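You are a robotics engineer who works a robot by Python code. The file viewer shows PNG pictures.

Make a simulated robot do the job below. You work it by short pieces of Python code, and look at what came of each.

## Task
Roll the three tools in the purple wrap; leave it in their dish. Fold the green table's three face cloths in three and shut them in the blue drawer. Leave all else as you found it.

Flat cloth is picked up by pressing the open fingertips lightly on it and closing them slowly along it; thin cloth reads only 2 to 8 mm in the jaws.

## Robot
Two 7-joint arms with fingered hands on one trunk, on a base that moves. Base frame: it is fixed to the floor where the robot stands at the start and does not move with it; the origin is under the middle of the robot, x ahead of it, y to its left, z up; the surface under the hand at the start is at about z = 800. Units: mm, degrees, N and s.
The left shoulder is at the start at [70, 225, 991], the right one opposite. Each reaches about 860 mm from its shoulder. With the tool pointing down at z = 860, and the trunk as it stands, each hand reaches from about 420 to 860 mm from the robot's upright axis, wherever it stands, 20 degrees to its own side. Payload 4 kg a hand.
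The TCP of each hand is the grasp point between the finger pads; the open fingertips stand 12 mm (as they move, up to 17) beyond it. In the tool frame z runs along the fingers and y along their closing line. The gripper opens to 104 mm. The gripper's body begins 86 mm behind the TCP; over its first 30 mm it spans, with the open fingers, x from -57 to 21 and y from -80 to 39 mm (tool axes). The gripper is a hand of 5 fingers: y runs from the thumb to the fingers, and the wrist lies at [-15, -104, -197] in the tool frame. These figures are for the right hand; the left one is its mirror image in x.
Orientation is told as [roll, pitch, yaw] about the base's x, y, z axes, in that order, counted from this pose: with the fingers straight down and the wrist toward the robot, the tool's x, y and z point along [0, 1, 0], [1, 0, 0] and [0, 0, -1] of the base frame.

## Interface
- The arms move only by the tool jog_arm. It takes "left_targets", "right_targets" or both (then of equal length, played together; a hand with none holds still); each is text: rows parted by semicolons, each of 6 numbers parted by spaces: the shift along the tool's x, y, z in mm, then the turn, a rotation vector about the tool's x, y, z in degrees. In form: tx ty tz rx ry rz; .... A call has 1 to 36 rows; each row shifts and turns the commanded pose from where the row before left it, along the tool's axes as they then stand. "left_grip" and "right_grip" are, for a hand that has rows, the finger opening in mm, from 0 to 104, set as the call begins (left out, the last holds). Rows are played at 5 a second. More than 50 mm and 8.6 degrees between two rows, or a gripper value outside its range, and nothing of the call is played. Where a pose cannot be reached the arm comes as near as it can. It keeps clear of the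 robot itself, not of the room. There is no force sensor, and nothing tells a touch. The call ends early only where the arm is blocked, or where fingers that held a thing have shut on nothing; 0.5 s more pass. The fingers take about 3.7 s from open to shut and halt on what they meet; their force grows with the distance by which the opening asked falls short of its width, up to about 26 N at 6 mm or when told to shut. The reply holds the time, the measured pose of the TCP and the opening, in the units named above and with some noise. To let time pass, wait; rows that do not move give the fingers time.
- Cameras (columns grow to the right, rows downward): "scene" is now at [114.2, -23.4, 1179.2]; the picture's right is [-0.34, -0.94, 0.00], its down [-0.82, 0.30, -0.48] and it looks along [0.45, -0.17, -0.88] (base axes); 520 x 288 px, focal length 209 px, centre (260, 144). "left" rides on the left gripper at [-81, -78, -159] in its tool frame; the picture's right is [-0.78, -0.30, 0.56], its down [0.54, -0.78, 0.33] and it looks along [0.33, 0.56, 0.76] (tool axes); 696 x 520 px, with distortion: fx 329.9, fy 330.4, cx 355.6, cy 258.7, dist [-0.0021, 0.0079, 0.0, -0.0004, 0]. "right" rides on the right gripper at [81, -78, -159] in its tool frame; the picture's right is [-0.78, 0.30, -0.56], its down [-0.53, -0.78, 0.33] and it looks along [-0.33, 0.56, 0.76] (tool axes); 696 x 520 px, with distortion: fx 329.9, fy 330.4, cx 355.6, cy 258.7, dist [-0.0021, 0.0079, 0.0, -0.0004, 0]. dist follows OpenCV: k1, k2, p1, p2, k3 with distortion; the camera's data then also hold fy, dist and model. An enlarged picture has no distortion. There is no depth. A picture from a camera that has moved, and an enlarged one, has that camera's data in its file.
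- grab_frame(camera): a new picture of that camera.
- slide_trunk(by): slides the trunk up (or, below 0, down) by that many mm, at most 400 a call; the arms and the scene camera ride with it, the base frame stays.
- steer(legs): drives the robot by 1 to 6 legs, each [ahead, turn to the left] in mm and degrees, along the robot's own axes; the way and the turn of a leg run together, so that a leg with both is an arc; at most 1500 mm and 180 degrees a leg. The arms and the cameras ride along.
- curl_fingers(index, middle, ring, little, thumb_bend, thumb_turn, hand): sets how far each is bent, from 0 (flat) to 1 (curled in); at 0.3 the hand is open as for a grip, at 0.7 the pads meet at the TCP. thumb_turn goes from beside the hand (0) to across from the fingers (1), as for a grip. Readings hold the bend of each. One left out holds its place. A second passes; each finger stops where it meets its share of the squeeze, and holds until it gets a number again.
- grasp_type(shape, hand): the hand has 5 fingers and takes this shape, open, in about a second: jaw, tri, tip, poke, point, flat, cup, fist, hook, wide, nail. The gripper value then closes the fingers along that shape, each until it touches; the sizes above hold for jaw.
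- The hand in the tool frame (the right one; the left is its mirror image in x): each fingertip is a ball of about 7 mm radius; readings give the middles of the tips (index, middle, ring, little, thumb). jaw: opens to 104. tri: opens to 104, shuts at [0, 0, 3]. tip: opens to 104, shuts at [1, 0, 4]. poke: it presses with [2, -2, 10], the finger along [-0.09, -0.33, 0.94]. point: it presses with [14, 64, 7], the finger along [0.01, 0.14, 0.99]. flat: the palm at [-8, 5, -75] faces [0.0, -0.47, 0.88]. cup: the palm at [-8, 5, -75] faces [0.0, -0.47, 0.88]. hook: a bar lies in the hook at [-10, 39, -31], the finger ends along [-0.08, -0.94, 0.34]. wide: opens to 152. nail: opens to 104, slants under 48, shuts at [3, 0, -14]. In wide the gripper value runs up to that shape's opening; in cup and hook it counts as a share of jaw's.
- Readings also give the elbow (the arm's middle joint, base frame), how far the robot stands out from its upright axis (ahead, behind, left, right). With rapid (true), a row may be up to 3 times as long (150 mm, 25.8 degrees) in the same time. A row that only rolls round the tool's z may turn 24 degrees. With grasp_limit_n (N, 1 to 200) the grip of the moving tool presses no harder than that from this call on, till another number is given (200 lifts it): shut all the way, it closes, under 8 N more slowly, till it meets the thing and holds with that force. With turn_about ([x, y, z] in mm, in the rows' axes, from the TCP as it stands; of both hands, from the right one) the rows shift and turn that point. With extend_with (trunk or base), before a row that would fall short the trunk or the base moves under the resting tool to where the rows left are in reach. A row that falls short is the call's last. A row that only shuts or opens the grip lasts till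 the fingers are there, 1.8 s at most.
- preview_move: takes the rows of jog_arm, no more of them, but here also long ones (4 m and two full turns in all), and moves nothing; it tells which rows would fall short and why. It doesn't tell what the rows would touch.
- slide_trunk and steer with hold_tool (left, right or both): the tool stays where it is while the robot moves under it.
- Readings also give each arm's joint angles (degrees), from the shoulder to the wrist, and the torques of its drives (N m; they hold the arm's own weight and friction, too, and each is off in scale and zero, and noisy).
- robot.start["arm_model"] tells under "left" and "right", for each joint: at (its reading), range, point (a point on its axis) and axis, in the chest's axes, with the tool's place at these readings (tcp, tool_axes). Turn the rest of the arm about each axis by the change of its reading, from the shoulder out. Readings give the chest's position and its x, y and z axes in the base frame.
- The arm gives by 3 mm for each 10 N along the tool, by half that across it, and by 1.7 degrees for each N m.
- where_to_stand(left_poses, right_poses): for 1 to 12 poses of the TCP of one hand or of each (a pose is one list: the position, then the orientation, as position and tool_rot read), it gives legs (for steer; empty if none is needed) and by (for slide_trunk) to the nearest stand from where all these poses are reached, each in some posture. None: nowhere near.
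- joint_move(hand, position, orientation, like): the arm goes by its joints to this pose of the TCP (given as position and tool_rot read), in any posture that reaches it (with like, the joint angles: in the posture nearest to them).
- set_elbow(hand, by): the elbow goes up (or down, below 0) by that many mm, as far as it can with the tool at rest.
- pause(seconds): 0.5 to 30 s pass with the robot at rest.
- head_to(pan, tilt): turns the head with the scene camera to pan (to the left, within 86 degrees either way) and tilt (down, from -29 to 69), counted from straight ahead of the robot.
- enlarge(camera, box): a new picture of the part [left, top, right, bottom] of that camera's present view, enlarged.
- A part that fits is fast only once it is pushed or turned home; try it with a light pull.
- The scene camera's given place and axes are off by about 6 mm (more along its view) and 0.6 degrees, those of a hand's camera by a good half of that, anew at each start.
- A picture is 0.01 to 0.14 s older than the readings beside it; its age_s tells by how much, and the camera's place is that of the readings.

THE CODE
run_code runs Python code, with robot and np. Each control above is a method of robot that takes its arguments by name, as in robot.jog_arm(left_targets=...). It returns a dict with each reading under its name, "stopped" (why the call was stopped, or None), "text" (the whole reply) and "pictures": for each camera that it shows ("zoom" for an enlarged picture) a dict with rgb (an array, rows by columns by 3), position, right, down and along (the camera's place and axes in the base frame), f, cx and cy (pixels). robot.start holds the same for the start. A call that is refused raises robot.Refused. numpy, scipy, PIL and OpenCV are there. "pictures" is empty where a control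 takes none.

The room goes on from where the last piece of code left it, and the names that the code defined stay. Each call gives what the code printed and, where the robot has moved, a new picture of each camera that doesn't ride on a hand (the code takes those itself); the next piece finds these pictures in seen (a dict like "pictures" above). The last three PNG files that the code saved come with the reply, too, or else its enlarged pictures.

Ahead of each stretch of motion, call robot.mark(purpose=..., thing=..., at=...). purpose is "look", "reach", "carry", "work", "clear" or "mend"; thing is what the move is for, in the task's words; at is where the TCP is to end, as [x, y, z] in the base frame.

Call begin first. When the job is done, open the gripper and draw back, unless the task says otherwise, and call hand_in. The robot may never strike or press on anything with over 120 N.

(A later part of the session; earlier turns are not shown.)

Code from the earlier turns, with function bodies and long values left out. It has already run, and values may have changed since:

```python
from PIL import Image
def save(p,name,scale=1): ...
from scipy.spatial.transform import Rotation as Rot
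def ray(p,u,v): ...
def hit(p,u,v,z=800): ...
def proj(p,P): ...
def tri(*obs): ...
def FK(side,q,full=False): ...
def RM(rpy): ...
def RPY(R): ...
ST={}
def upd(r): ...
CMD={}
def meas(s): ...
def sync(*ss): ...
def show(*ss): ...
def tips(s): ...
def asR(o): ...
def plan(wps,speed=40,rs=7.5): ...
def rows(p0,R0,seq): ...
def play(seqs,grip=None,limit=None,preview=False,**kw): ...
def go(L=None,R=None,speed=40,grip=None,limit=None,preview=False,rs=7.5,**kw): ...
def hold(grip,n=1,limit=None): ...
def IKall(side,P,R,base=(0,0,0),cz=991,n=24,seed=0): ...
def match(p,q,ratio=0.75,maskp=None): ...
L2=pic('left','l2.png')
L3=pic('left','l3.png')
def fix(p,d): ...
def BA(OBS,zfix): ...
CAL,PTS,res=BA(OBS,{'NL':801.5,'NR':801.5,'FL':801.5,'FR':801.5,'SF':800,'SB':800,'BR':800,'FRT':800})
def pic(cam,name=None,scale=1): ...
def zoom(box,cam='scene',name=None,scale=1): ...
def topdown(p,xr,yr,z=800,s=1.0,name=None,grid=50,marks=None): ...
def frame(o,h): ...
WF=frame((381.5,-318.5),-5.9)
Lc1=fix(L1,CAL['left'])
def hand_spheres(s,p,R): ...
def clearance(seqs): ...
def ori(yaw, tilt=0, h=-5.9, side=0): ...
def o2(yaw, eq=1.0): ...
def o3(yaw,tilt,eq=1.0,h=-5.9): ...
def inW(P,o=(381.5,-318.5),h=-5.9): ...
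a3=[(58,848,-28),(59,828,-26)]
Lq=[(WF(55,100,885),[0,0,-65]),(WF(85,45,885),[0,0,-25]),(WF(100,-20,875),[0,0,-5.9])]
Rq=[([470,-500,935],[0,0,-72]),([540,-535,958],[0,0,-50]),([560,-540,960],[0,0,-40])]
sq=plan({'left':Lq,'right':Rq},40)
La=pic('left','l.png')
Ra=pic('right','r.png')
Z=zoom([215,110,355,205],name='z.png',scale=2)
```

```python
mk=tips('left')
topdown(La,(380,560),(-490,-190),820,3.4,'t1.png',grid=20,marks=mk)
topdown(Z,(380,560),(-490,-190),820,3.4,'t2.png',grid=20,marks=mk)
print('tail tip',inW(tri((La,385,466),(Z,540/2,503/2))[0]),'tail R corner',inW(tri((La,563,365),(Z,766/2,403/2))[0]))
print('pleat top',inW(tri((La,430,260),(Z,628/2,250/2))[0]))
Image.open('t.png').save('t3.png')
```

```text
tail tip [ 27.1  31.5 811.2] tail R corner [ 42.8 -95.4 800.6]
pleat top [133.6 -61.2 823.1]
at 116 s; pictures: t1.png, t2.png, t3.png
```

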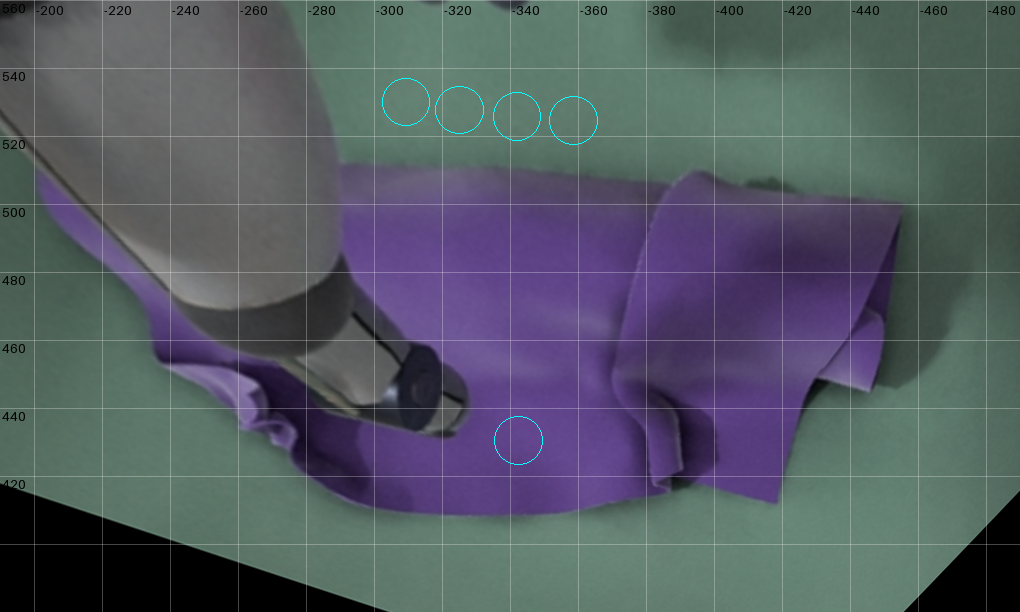

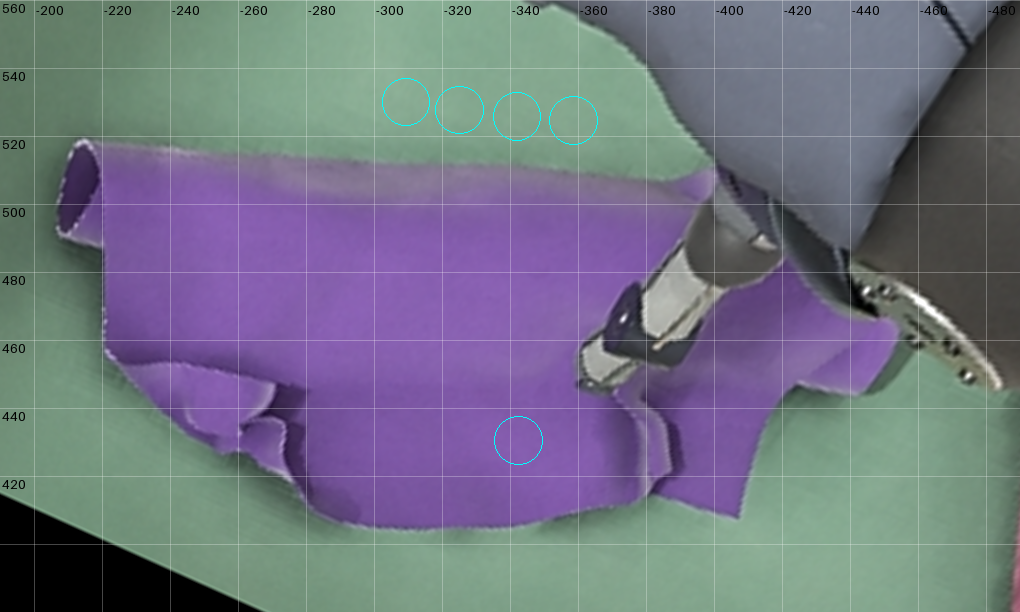

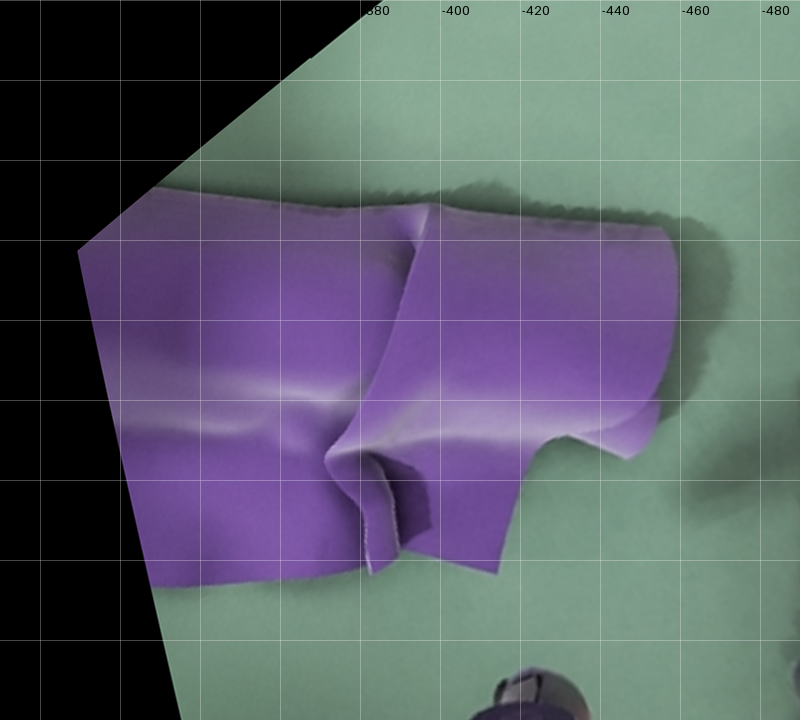

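```python
G=np.array([484.5,-350,815.5])
go(L=[(G+[0,0,22],[0,0,-5]),(G,[0,0,-5])],speed=[20,7])
show('left')
play({'left':[CMD['left']]*8},grip={'left':0},limit=20)
show('left'); print(ST['left_fingertips'])
La=pic('left','l0.png')
robot.mark(purpose='carry',thing='rolled wrap',at=[480,40,822])
go(L=[(G+[0,0,15],[0,0,-5]),(G+[10,10,80],[0,0,-5])],speed=[6,14])
show('left'); print(ST['left_fingertips'])
La=pic('left','l.png')
Z=zoom([215,100,355,205],name='z.png',scale=2)
```

```text
left pos [ 483.5 -350.   815.8] rot [0.4, -0.3, -4.9] err [-1.   0.   0.3] w 78.8 elbow [550.0, -72.0, 1060.0] q [77.1, 1.2, -99.5, 96.7, 44.6, -102.5, 121.1]
t 117.3 stopped None
left pos [ 483.9 -350.2  818.4] rot [0.3, -0.1, -4.9] err [-0.6 -0.2  2.9] w 16.6 elbow [551.0, -72.0, 1061.0] q [77.3, 1.3, -99.1, 96.7, 44.9, -102.6, 120.9]
t 121.7 stopped None
[[-7.8, 18.5, 6.3], [11.6, 13.9, 4.9], [26.7, 7.0, -0.9], [42.4, 6.2, -12.3], [-0.7, -32.0, 3.6]]
left pos [ 493.6 -339.9  896.1] rot [0.3, -0.5, -4.9] err [-0.9  0.1  0.6] w 0.7 elbow [566.0, -64.0, 1130.0] q [89.0, 3.7, -97.0, 102.4, 56.2, -104.3, 121.5]
t 123.8 stopped None
[[-9.6, 10.5, 5.5], [10.6, -0.6, 2.2], [27.2, 4.7, -0.8], [42.0, 1.5, -12.4], [-0.7, -16.0, 1.7]]
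at 124 s; pictures: scene, l0.png, l.png, z.png
```

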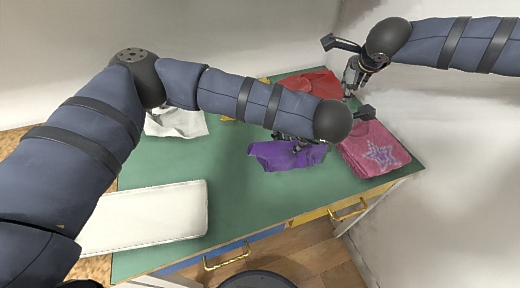

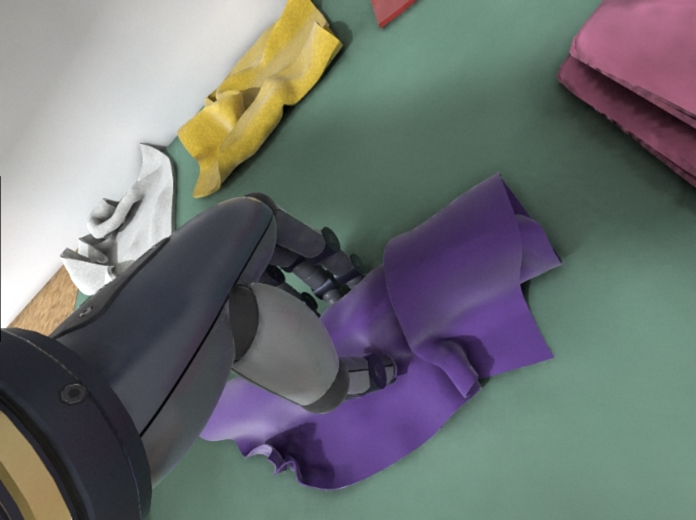

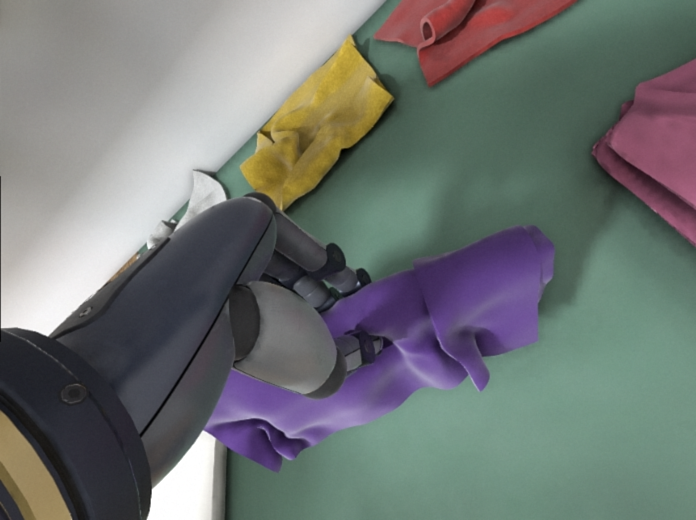

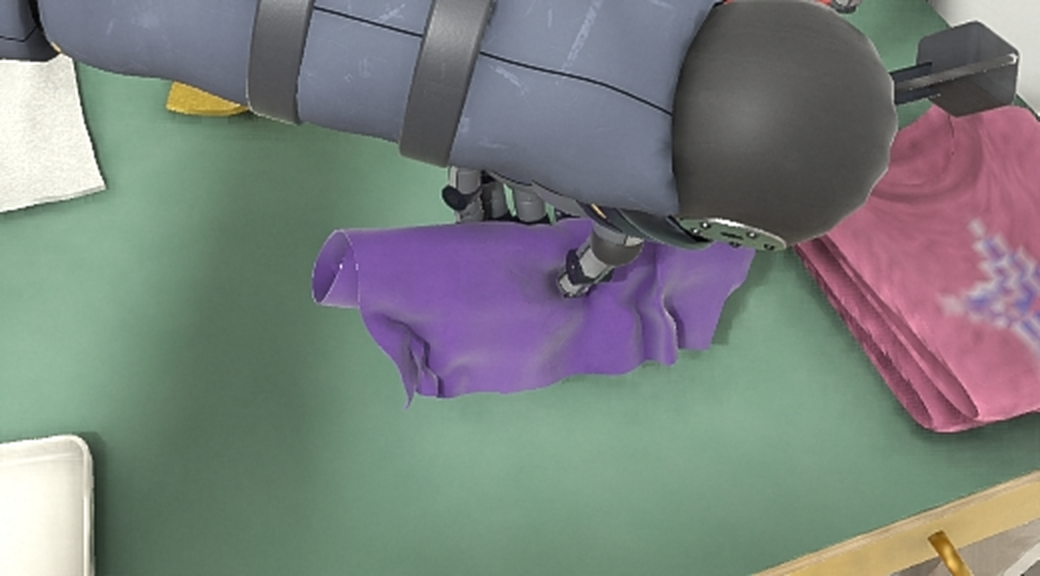

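```python
Zb=zoom([330,180,600,420],'left','zb.png')
Z2=zoom([238,125,338,185],name='z2.png',scale=2)
print('tail L tip',tri((La,279,471),(Z,408/2,407/2)))
print('tail R corner',tri((La,537,343),(Z,709/2,349/2)))
print('pleat end',tri((La,481,391),(Z,675/2,364/2)))
print(ST['left_joint torques'])
```

```text
tail L tip (array([ 449.9, -238.8,  881.8]), [2.6, 2.6])
tail R corner (array([ 444.5, -407.8,  834.6]), [0.2, 0.2])
pleat end (array([ 432.5, -371.8,  862.1]), [1.0, 1.0])
[13.41, -0.88, 8.1, -0.52, -1.01, -0.66, 0.1]
at 126 s; pictures: zb.png, z2.png
```

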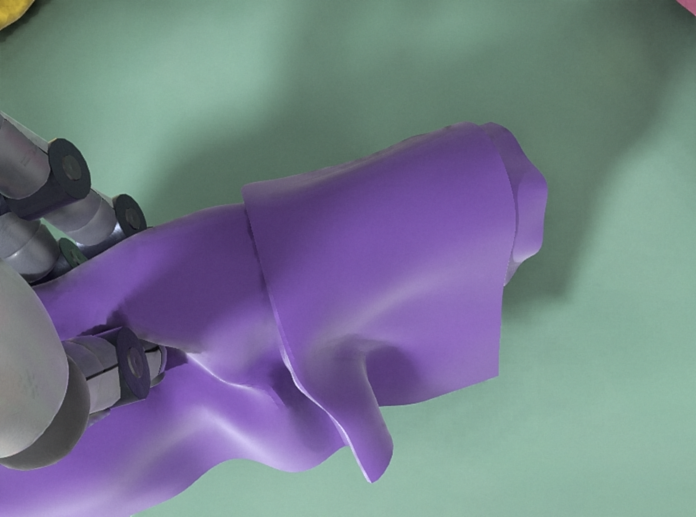

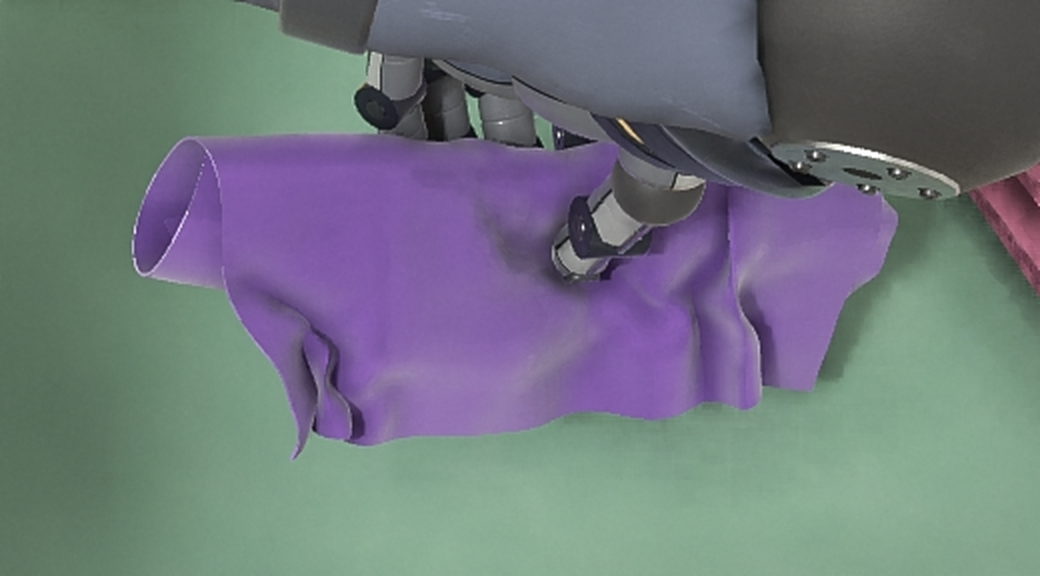

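```python
go(L=[(G+[14,20,82],[-18,0,0])],speed=8,rs=3.5)
show('left'); print(ST['left_fingertips'])
La=pic('left','l.png')
Z=zoom([230,115,340,185],name='z.png',scale=2)
Ra=pic('right','r.png')
```

```text
left pos [ 496.9 -329.5  898.7] rot [-17.8, 0.0, 0.1] err [-1.6  0.5  1.2] w 0.0 elbow [587.0, -15.0, 1107.0] q [85.0, 13.0, -95.8, 115.4, 44.4, -100.1, 136.8]
t 127.1 stopped None
[[-8.7, 8.1, 6.0], [10.2, -4.7, 2.6], [27.2, 4.7, -0.8], [42.0, 1.5, -12.4], [3.0, -16.8, 3.3]]
at 127 s; pictures: scene, l.png, z.png, r.png
```

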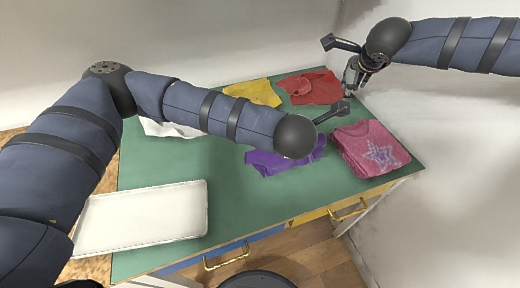

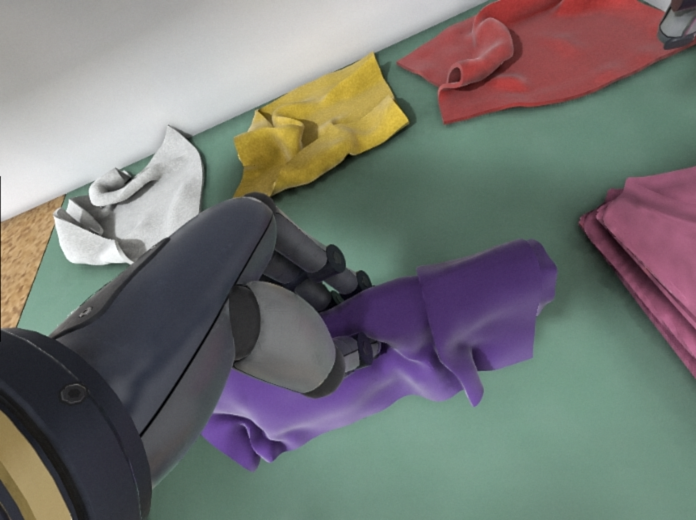

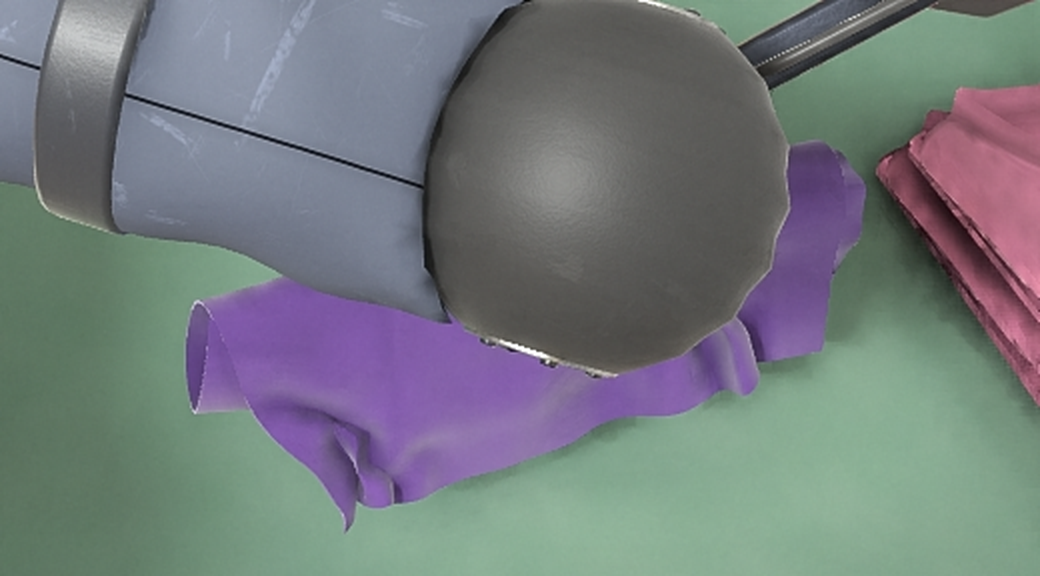

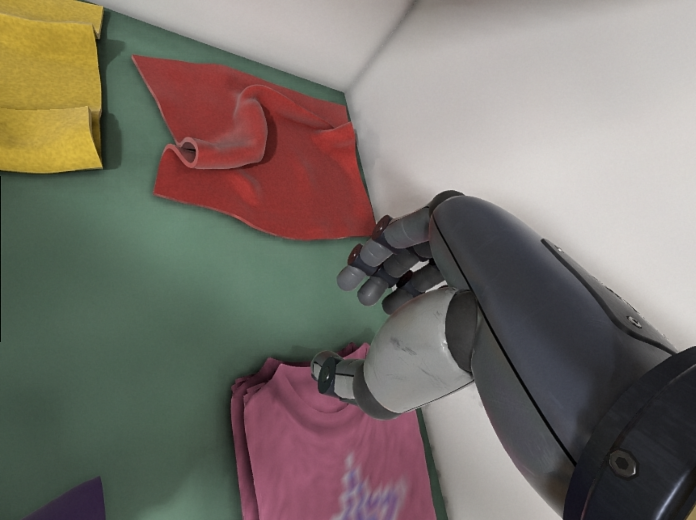

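```python
print('tail L tip',tri((La,253,472),(Z,346/2,532/2)))
print('tail R corner',tri((La,533,357),(Z,822/2,351/2)))
print('pleat end',tri((La,476,406),(Z,748/2,395/2)))
print('R end',tri((La,557,268),(Z,865/2,190/2)))
print('R end top',tri((La,530,240),(Z,822/2,142/2)))
print(tips('left'))
Zb=zoom([330,180,600,420],'left','zb.png')
Zc=zoom([0,420,160,520],'right','zc.png')
```

```text
tail L tip (array([ 445.4, -233.8,  869.4]), [0.3, 0.3])
tail R corner (array([ 448.4, -412.2,  856.3]), [0.0, 0.0])
pleat end (array([ 434.1, -368.9,  876.4]), [0.2, 0.2])
R end (array([ 477.6, -437.7,  896.7]), [0.4, 0.4])
R end top (array([ 495.8, -432. ,  904.1]), [0.5, 0.5])
[[ 505.  -339.6  895.6]
 [ 492.2 -320.6  893.1]
 [ 501.6 -303.3  891.1]
 [ 498.3 -285.7  897.7]
 [ 480.1 -327.7  894.6]]
at 127 s; pictures: zb.png, zc.png
```

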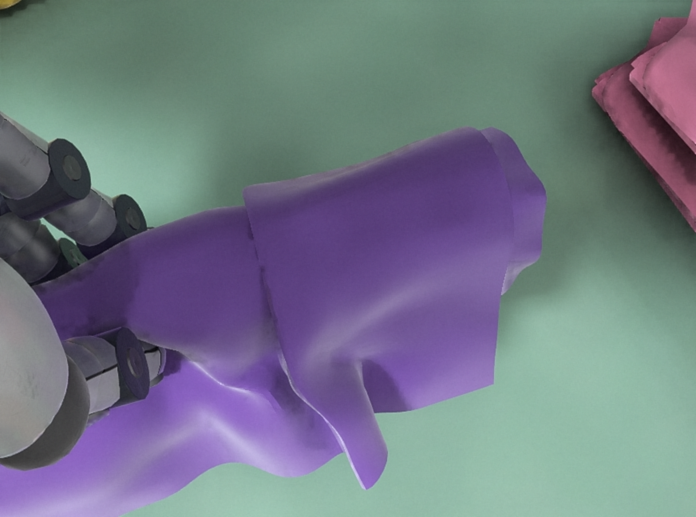

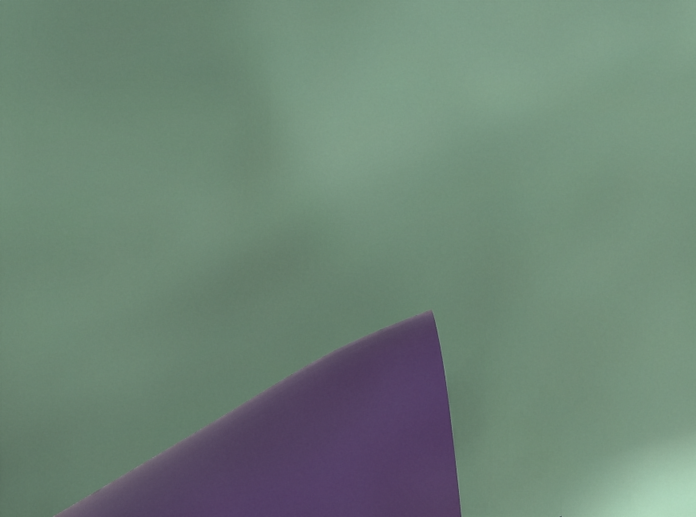

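```python
r=upd(robot.steer(legs=[[-130,10]])); sync(); show(); print(ST['robot x, y, heading'],ST['left_fingertips'])
La=pic('left','l.png'); Sa=pic('scene','s.png',2); Ra=pic('right','r.png')
```

```text
left pos [ 417.3 -199.3  898.7] rot [-18.0, -0.1, 10.3] err [0. 0. 0.] w 0.0 elbow [451.0, 126.0, 1110.0] q [85.3, 13.0, -96.5, 115.4, 44.4, -99.5, 137.3]
right pos [ 517.9 -395.2  959.9] rot [0.0, -0.3, -29.4] err [0. 0. 0.] w 35.3 elbow [155.0, -502.0, 1231.0] q [111.8, 37.4, -117.6, 95.8, -111.3, 61.2, -103.5]
t 129.1 stopped None
[-13.5, -6.5, -19.4] [[-8.7, 8.1, 6.0], [10.2, -4.7, 2.6], [27.2, 4.7, -0.8], [42.0, 1.5, -12.4], [3.0, -16.8, 3.3]]
at 129 s; pictures: scene, l.png, s.png, r.png
```

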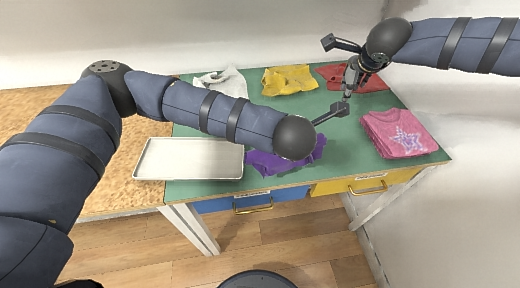

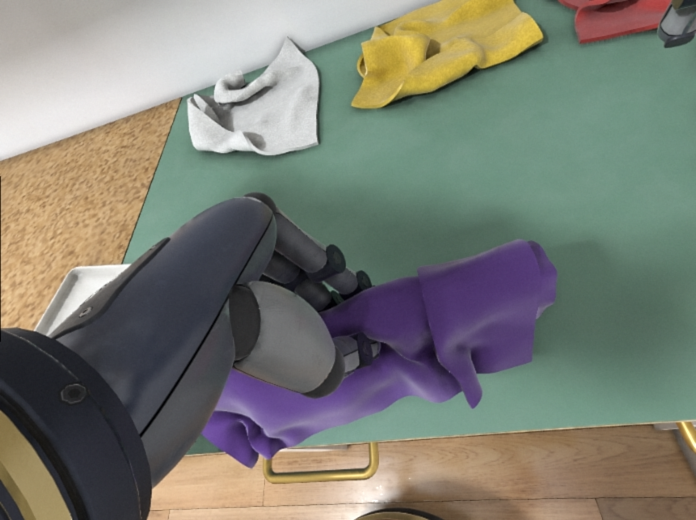

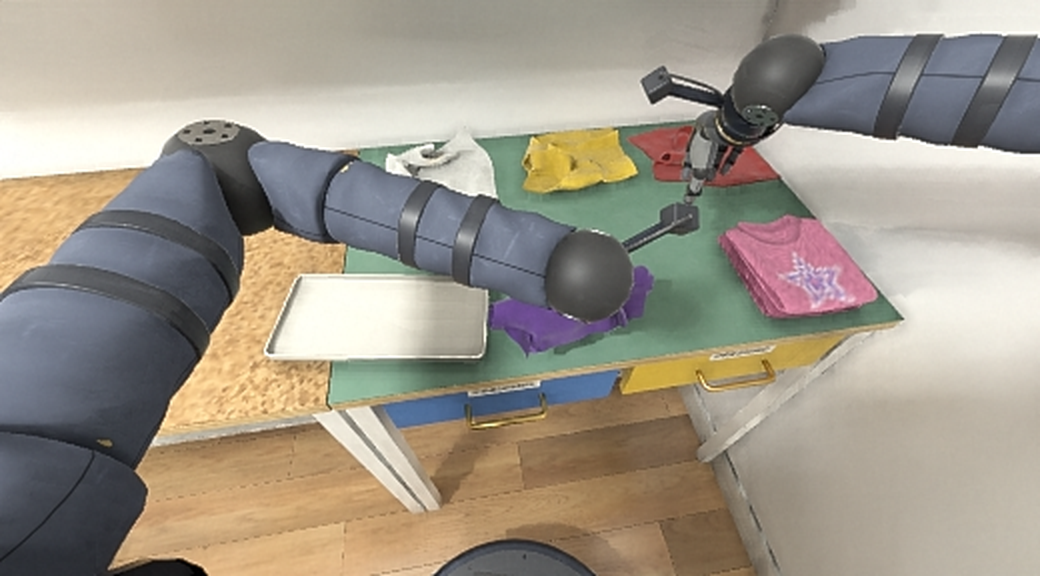

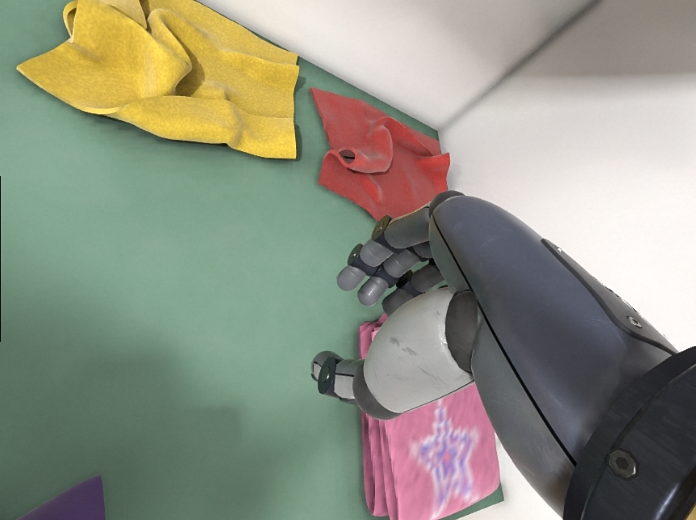

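```python
Zs=zoom([120,120,340,200],name='z.png',scale=2)
topdown(Zs,(360,680),(-130,280),816,2.5,'t.png',grid=20)
Lc3=fix(L3,CAL['left'])
for nm,a,b in [('FR',(1040/2,407/2),None),('NR',(1263/2,690/2),None),('NL',(640/2,952/2),None)]:
    print(nm,hit(Lc3,*a,816))
print('rim FR',tri((Lc3,1035/2,408/2),(Lc1,492,140),(fix(L2,CAL['left']),476,93)))
print('rim NR',tri((Lc3,1262/2,685/2),(Lc1,645,310),(fix(L2,CAL['left']),661,283)))
print('L end',hit(Z,195/2,355/2,880),hit(Z,195/2,412/2,860))
```

```text
FR [535.8 -99.3 816. ]
NR [398.1 -60.5 816. ]
NL [473.2 229.7 816. ]
rim FR (array([538.8, -99.7, 812.1]), [1.1, 0.4, 1.2])
rim NR (array([399.1, -60. , 827.7]), [0.3, 0.4, 0.2])
L end [ 517.9 -213.9  880. ] [ 510.1 -209.7  860. ]
at 129 s; pictures: z.png, t.png
```

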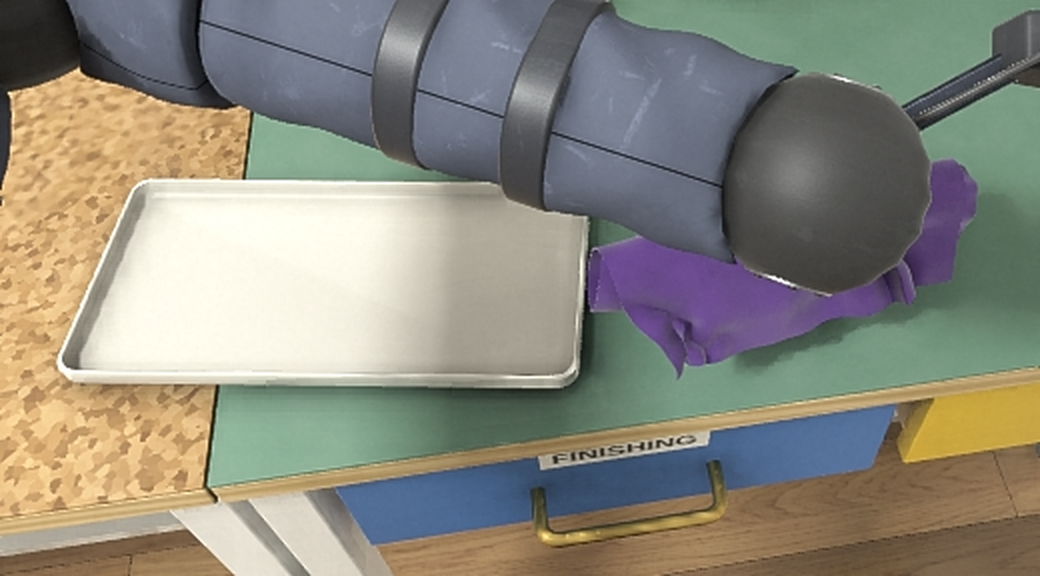

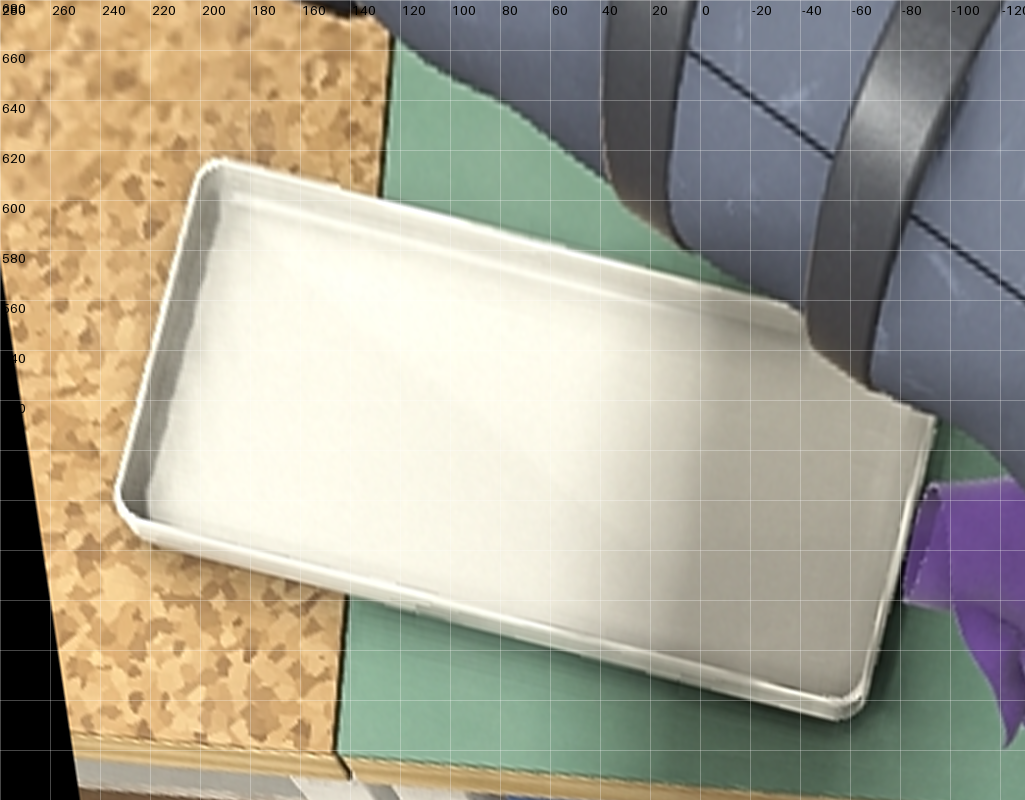

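```python
DF=frame((508.5,68),-14)
def oroll(p,yaw=-14,r=-18): return Rot.from_euler('z',yaw,degrees=True).as_matrix()@Rot.from_euler('y',-p,degrees=True).as_matrix()@RM([r,0,6.3])
Lq=[([520,-120,900],oroll(12,-3)),(DF(110,-40,898),oroll(35,-12)),(DF(125,-7,890),oroll(45))]
go(L=Lq,speed=22,rs=4,preview=True)
```

```text
16 rows: every row is in reach
left fingertips at the last pose, as now bent (base frame): [[635.0, 20.0, 894.0], [631.0, 40.0, 882.0], [642.0, 55.0, 886.0], [639.0, 73.0, 886.0], [621.0, 33.0, 875.0]]
at 129 s; pictures: scene
```

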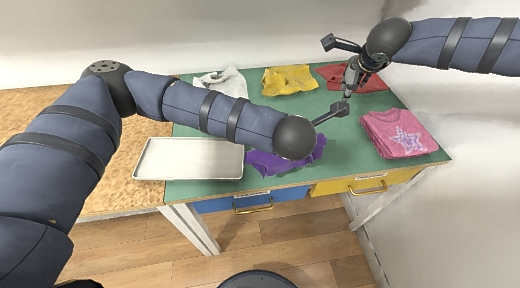

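```python
robot.mark(purpose='carry',thing='rolled wrap',at=list(DF(0,-7,835)))
go(L=Lq,speed=22,rs=4)
show('left'); print(ST['left_fingertips'])
La=pic('left','l.png')
Z=zoom([130,70,290,170],name='z.png',scale=2)
```

```text
left pos [628.8  31.8 889.2] rot [-24.2, -44.6, -5.1] err [ 0.7  0.8 -0.8] w 0.0 elbow [371.0, 402.0, 1097.0] q [78.2, 63.7, -115.3, 115.7, -36.3, -56.5, 138.5]
t 133.0 stopped None
[[-8.7, 8.1, 6.0], [10.2, -4.7, 2.6], [27.2, 4.7, -0.8], [42.0, 1.5, -12.4], [3.0, -16.8, 3.3]]
at 133 s; pictures: scene, l.png, z.png
```

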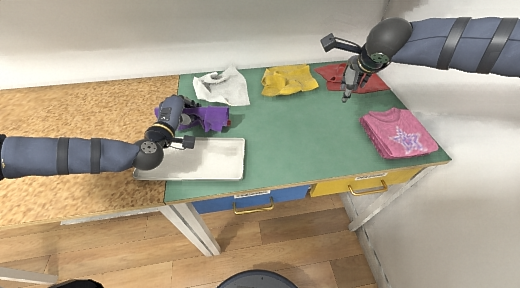

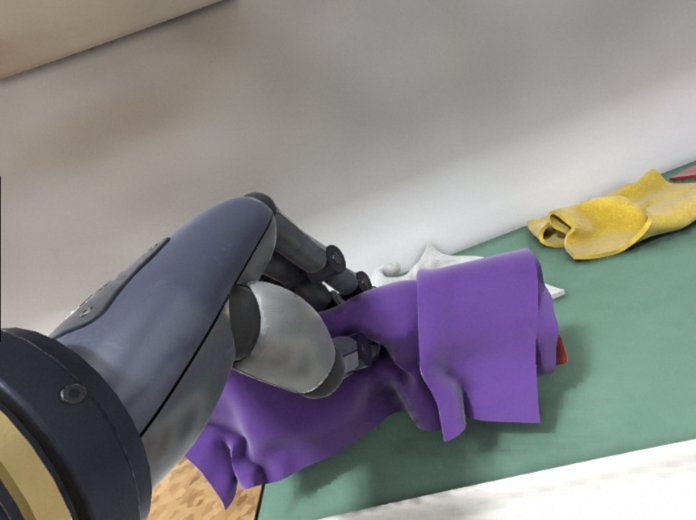

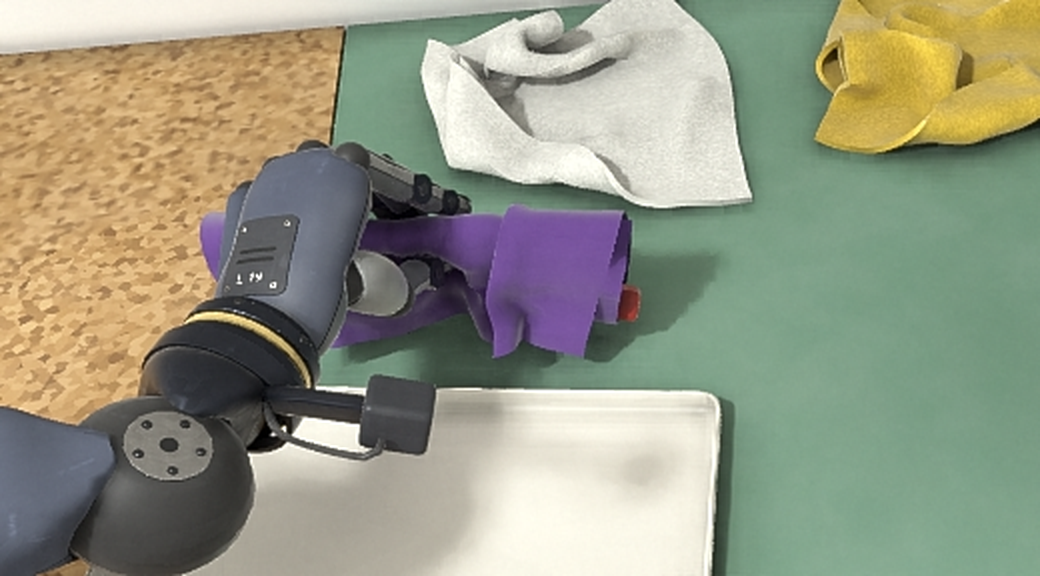

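```python
def inD(P): return inW(P,(508.5,68),-14)
for nm,a,b in [('red end',(562,350),(632,303)),('red bottom',(567,364),(634,320)),('tail R corner',(540,423),(585,357)),('pleat end',(445,441),(495,357)),('R top',(528,250),(625,210)),('pleat top',(417,270),(510,205))]:
    X,e=tri((La,*a),(Z,b[0]/2,b[1]/2)); print(nm,inD(X),e)
Zb=zoom([380,220,620,460],'left','zb.png')
Z2=zoom([190,95,250,140],name='z2.png',scale=2)
```

```text
red end [ 116.9 -105.4  839.2] [1.1, 1.1]
red bottom [ 112.8 -105.5  831.5] [0.4, 0.4]
tail R corner [ 92.7 -78.5 820.2] [0.9, 0.9]
pleat end [ 80.6 -32.1 834.2] [0.6, 0.6]
R top [ 133.9 -106.6  893.5] [1.6, 1.6]
pleat top [128.4 -46.  903.1] [0.2, 0.2]
at 134 s; pictures: zb.png, z2.png
```

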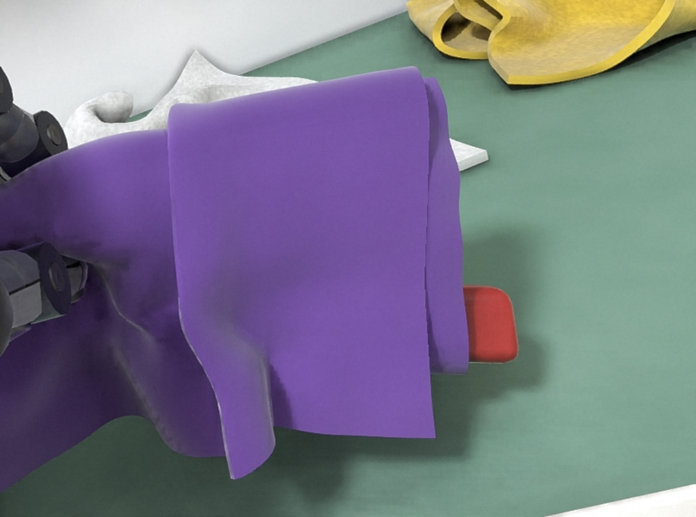

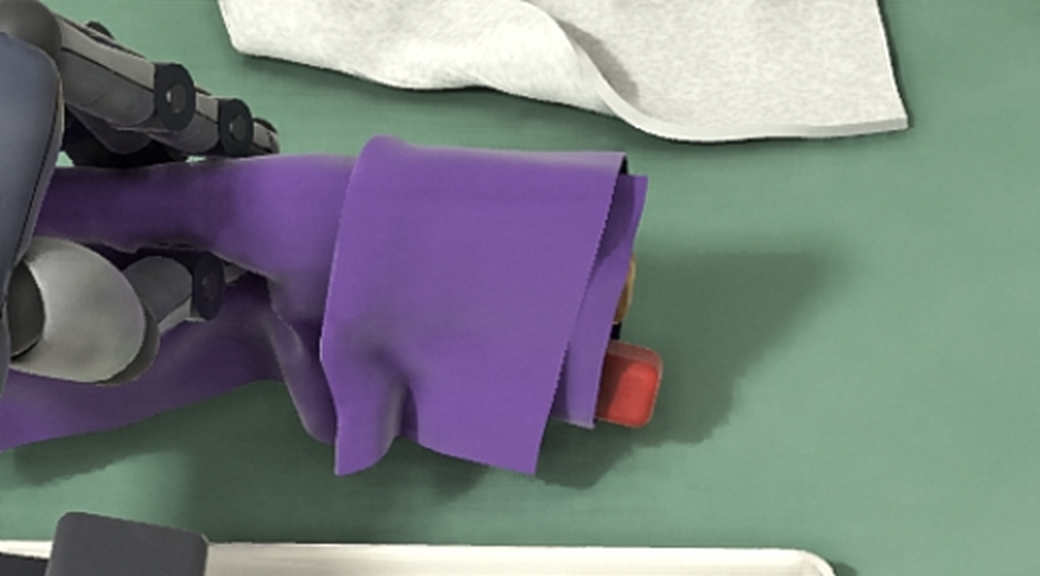

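```python
Lq=[(DF(90,0,894),oroll(45,r=-20)),(DF(64,5,888),oroll(45,r=-20)),(DF(56,5,870),oroll(45,r=-20)),(DF(36,5,850),oroll(42,r=-16))]
go(L=Lq,speed=[14,14,8,8],rs=4)
show('left'); print(ST['left_fingertips'])
La=pic('left','l.png')
Z=zoom([130,95,270,185],name='z.png',scale=2)
```

```text
left pos [545.3  64.6 849.3] rot [-21.8, -41.5, -5.5] err [ 0.7  0.5 -0.7] w 0.0 elbow [342.0, 428.0, 1085.0] q [70.4, 69.5, -119.3, 126.6, -42.9, -65.6, 136.8]
t 136.7 stopped None
[[-7.4, 5.2, 4.7], [10.2, -4.7, 2.6], [27.2, 4.7, -0.8], [42.0, 1.5, -12.4], [2.6, -15.4, 2.4]]
at 137 s; pictures: scene, l.png, z.png
```

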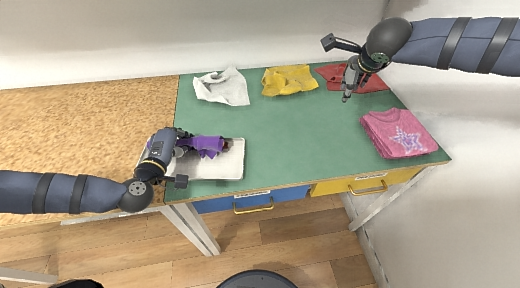

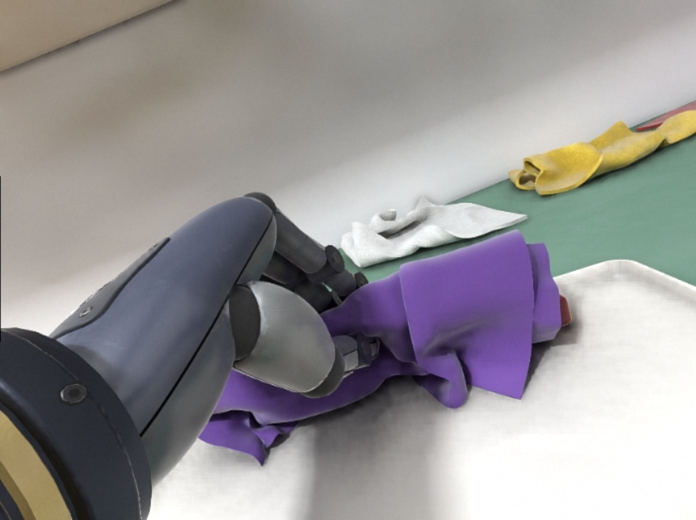

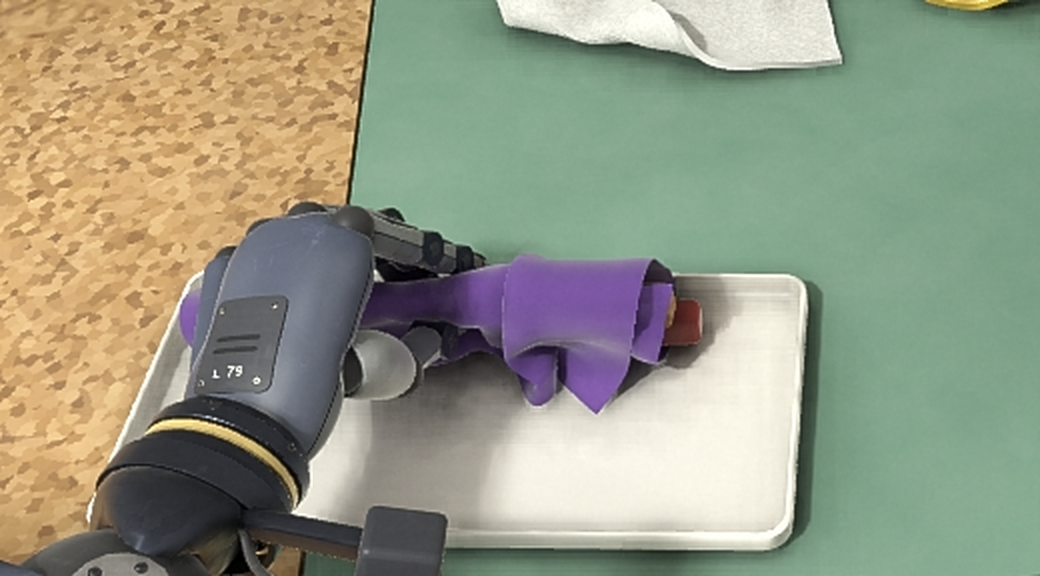

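```python
Lq=[(DF(14,5,838),oroll(40,r=-12)),(DF(-2,5,829),oroll(36,r=-8))]
go(L=Lq,speed=[7,6],rs=3)
show('left'); print(ST['left_fingertips'],ST['left_joint torques'])
La=pic('left','l.png')
Z=zoom([130,105,270,195],name='z.png',scale=2)
```

```text
left pos [508.5  73.4 827.8] rot [-12.3, -35.7, -6.5] err [ 0.7  0.1 -1.2] w 0.0 elbow [351.0, 418.0, 1078.0] q [69.6, 66.7, -121.5, 132.9, -32.9, -76.3, 125.7]
t 138.8 stopped None
[[-7.6, 4.3, 5.2], [9.6, -3.5, 1.7], [26.3, 4.0, -1.0], [41.6, 0.7, -11.8], [0.3, -14.2, 2.5]] [7.48, 3.23, 5.66, 2.83, -1.49, -0.69, 0.16]
at 139 s; pictures: scene, l.png, z.png
```

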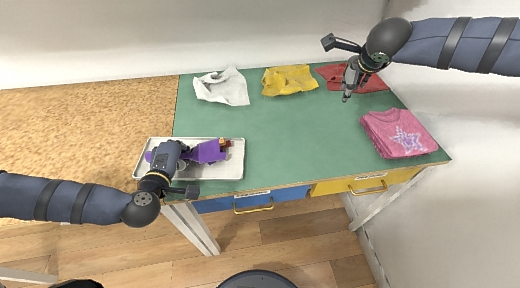

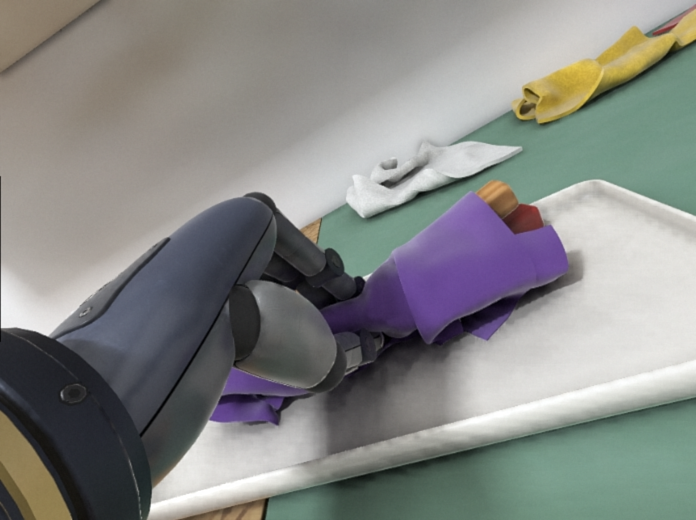

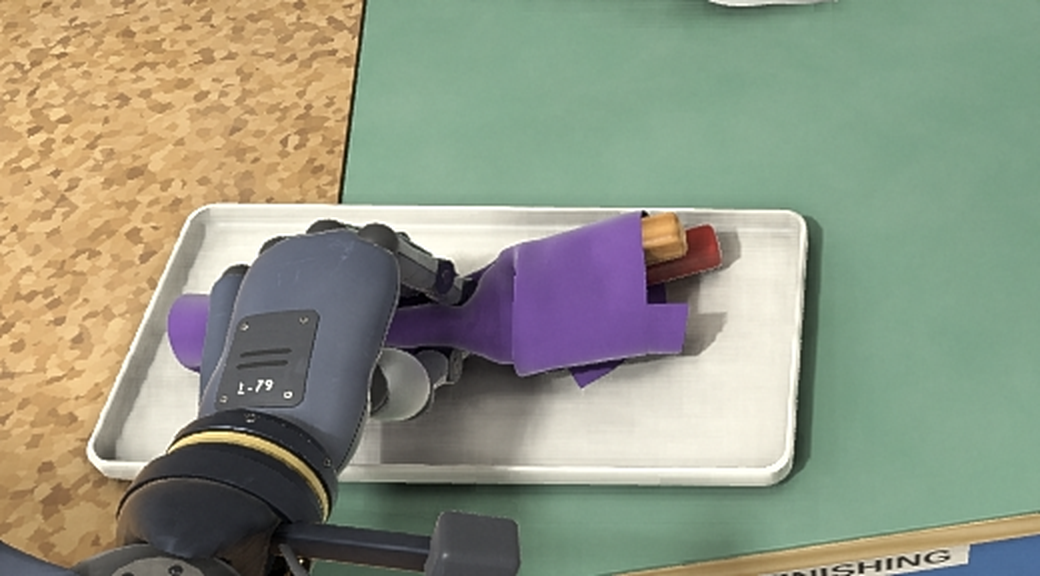

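```python
robot.mark(purpose='clear',thing='rolled wrap',at=list(DF(-20,20,890)))
go(L=[(DF(2,5,826),oroll(28,r=-5))],speed=3,rs=3)
hold({'left':30},4)
go(L=[(DF(-6,6,850),oroll(22,r=-3)),(DF(-15,60,900),oroll(5,r=0,yaw=-30))],speed=[8,22])
show('left')
La=pic('left','l.png')
Z=zoom([130,105,270,195],name='z.png',scale=2)
```

```text
left pos [509.3 129.7 899.8] rot [-0.5, -4.9, -23.6] err [ 0.8 -0.1 -0.2] w 27.7 elbow [283.0, 475.0, 1141.1] q [100.9, 84.6, -113.1, 134.8, 45.9, -54.6, 61.3]
t 143.9 stopped None
at 144 s; pictures: scene, l.png, z.png
```

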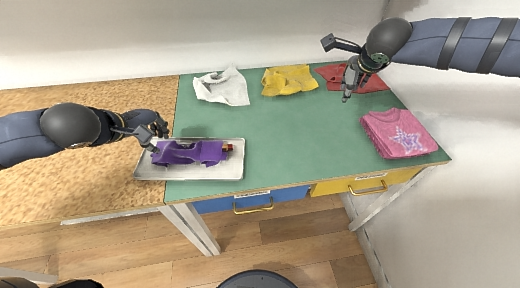

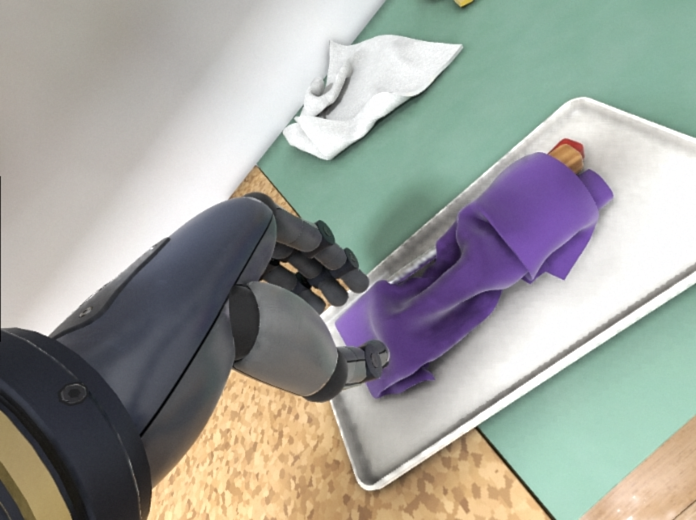

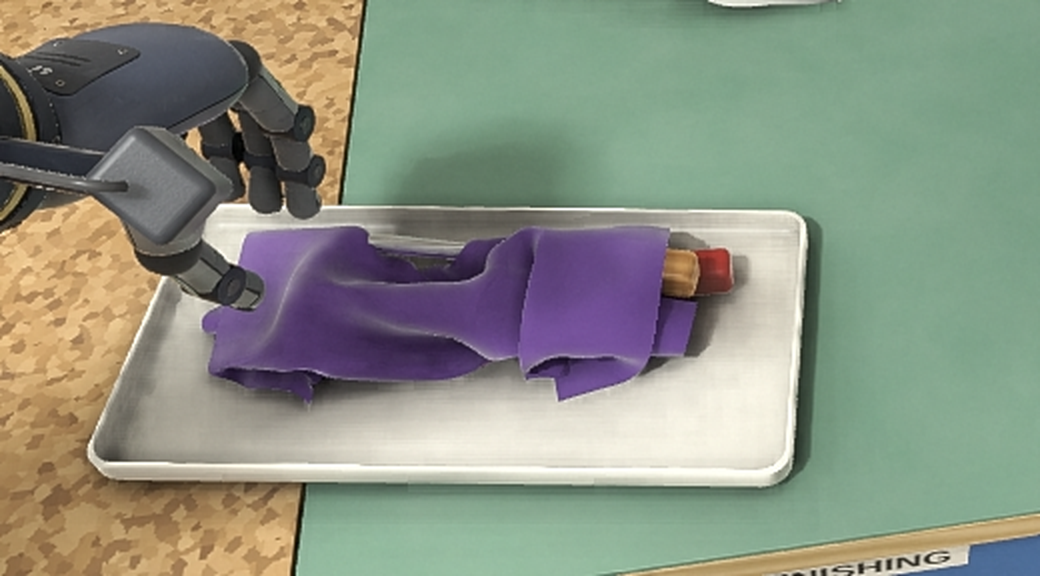

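```python
Z2=zoom([170,128,215,168],name='z2.png',scale=2)
Zb=zoom([370,190,500,320],'left','zb.png',scale=1)
Zc=zoom([480,110,640,290],'left','zc.png')
```

```text
at 144 s; pictures: z2.png, zb.png, zc.png
```

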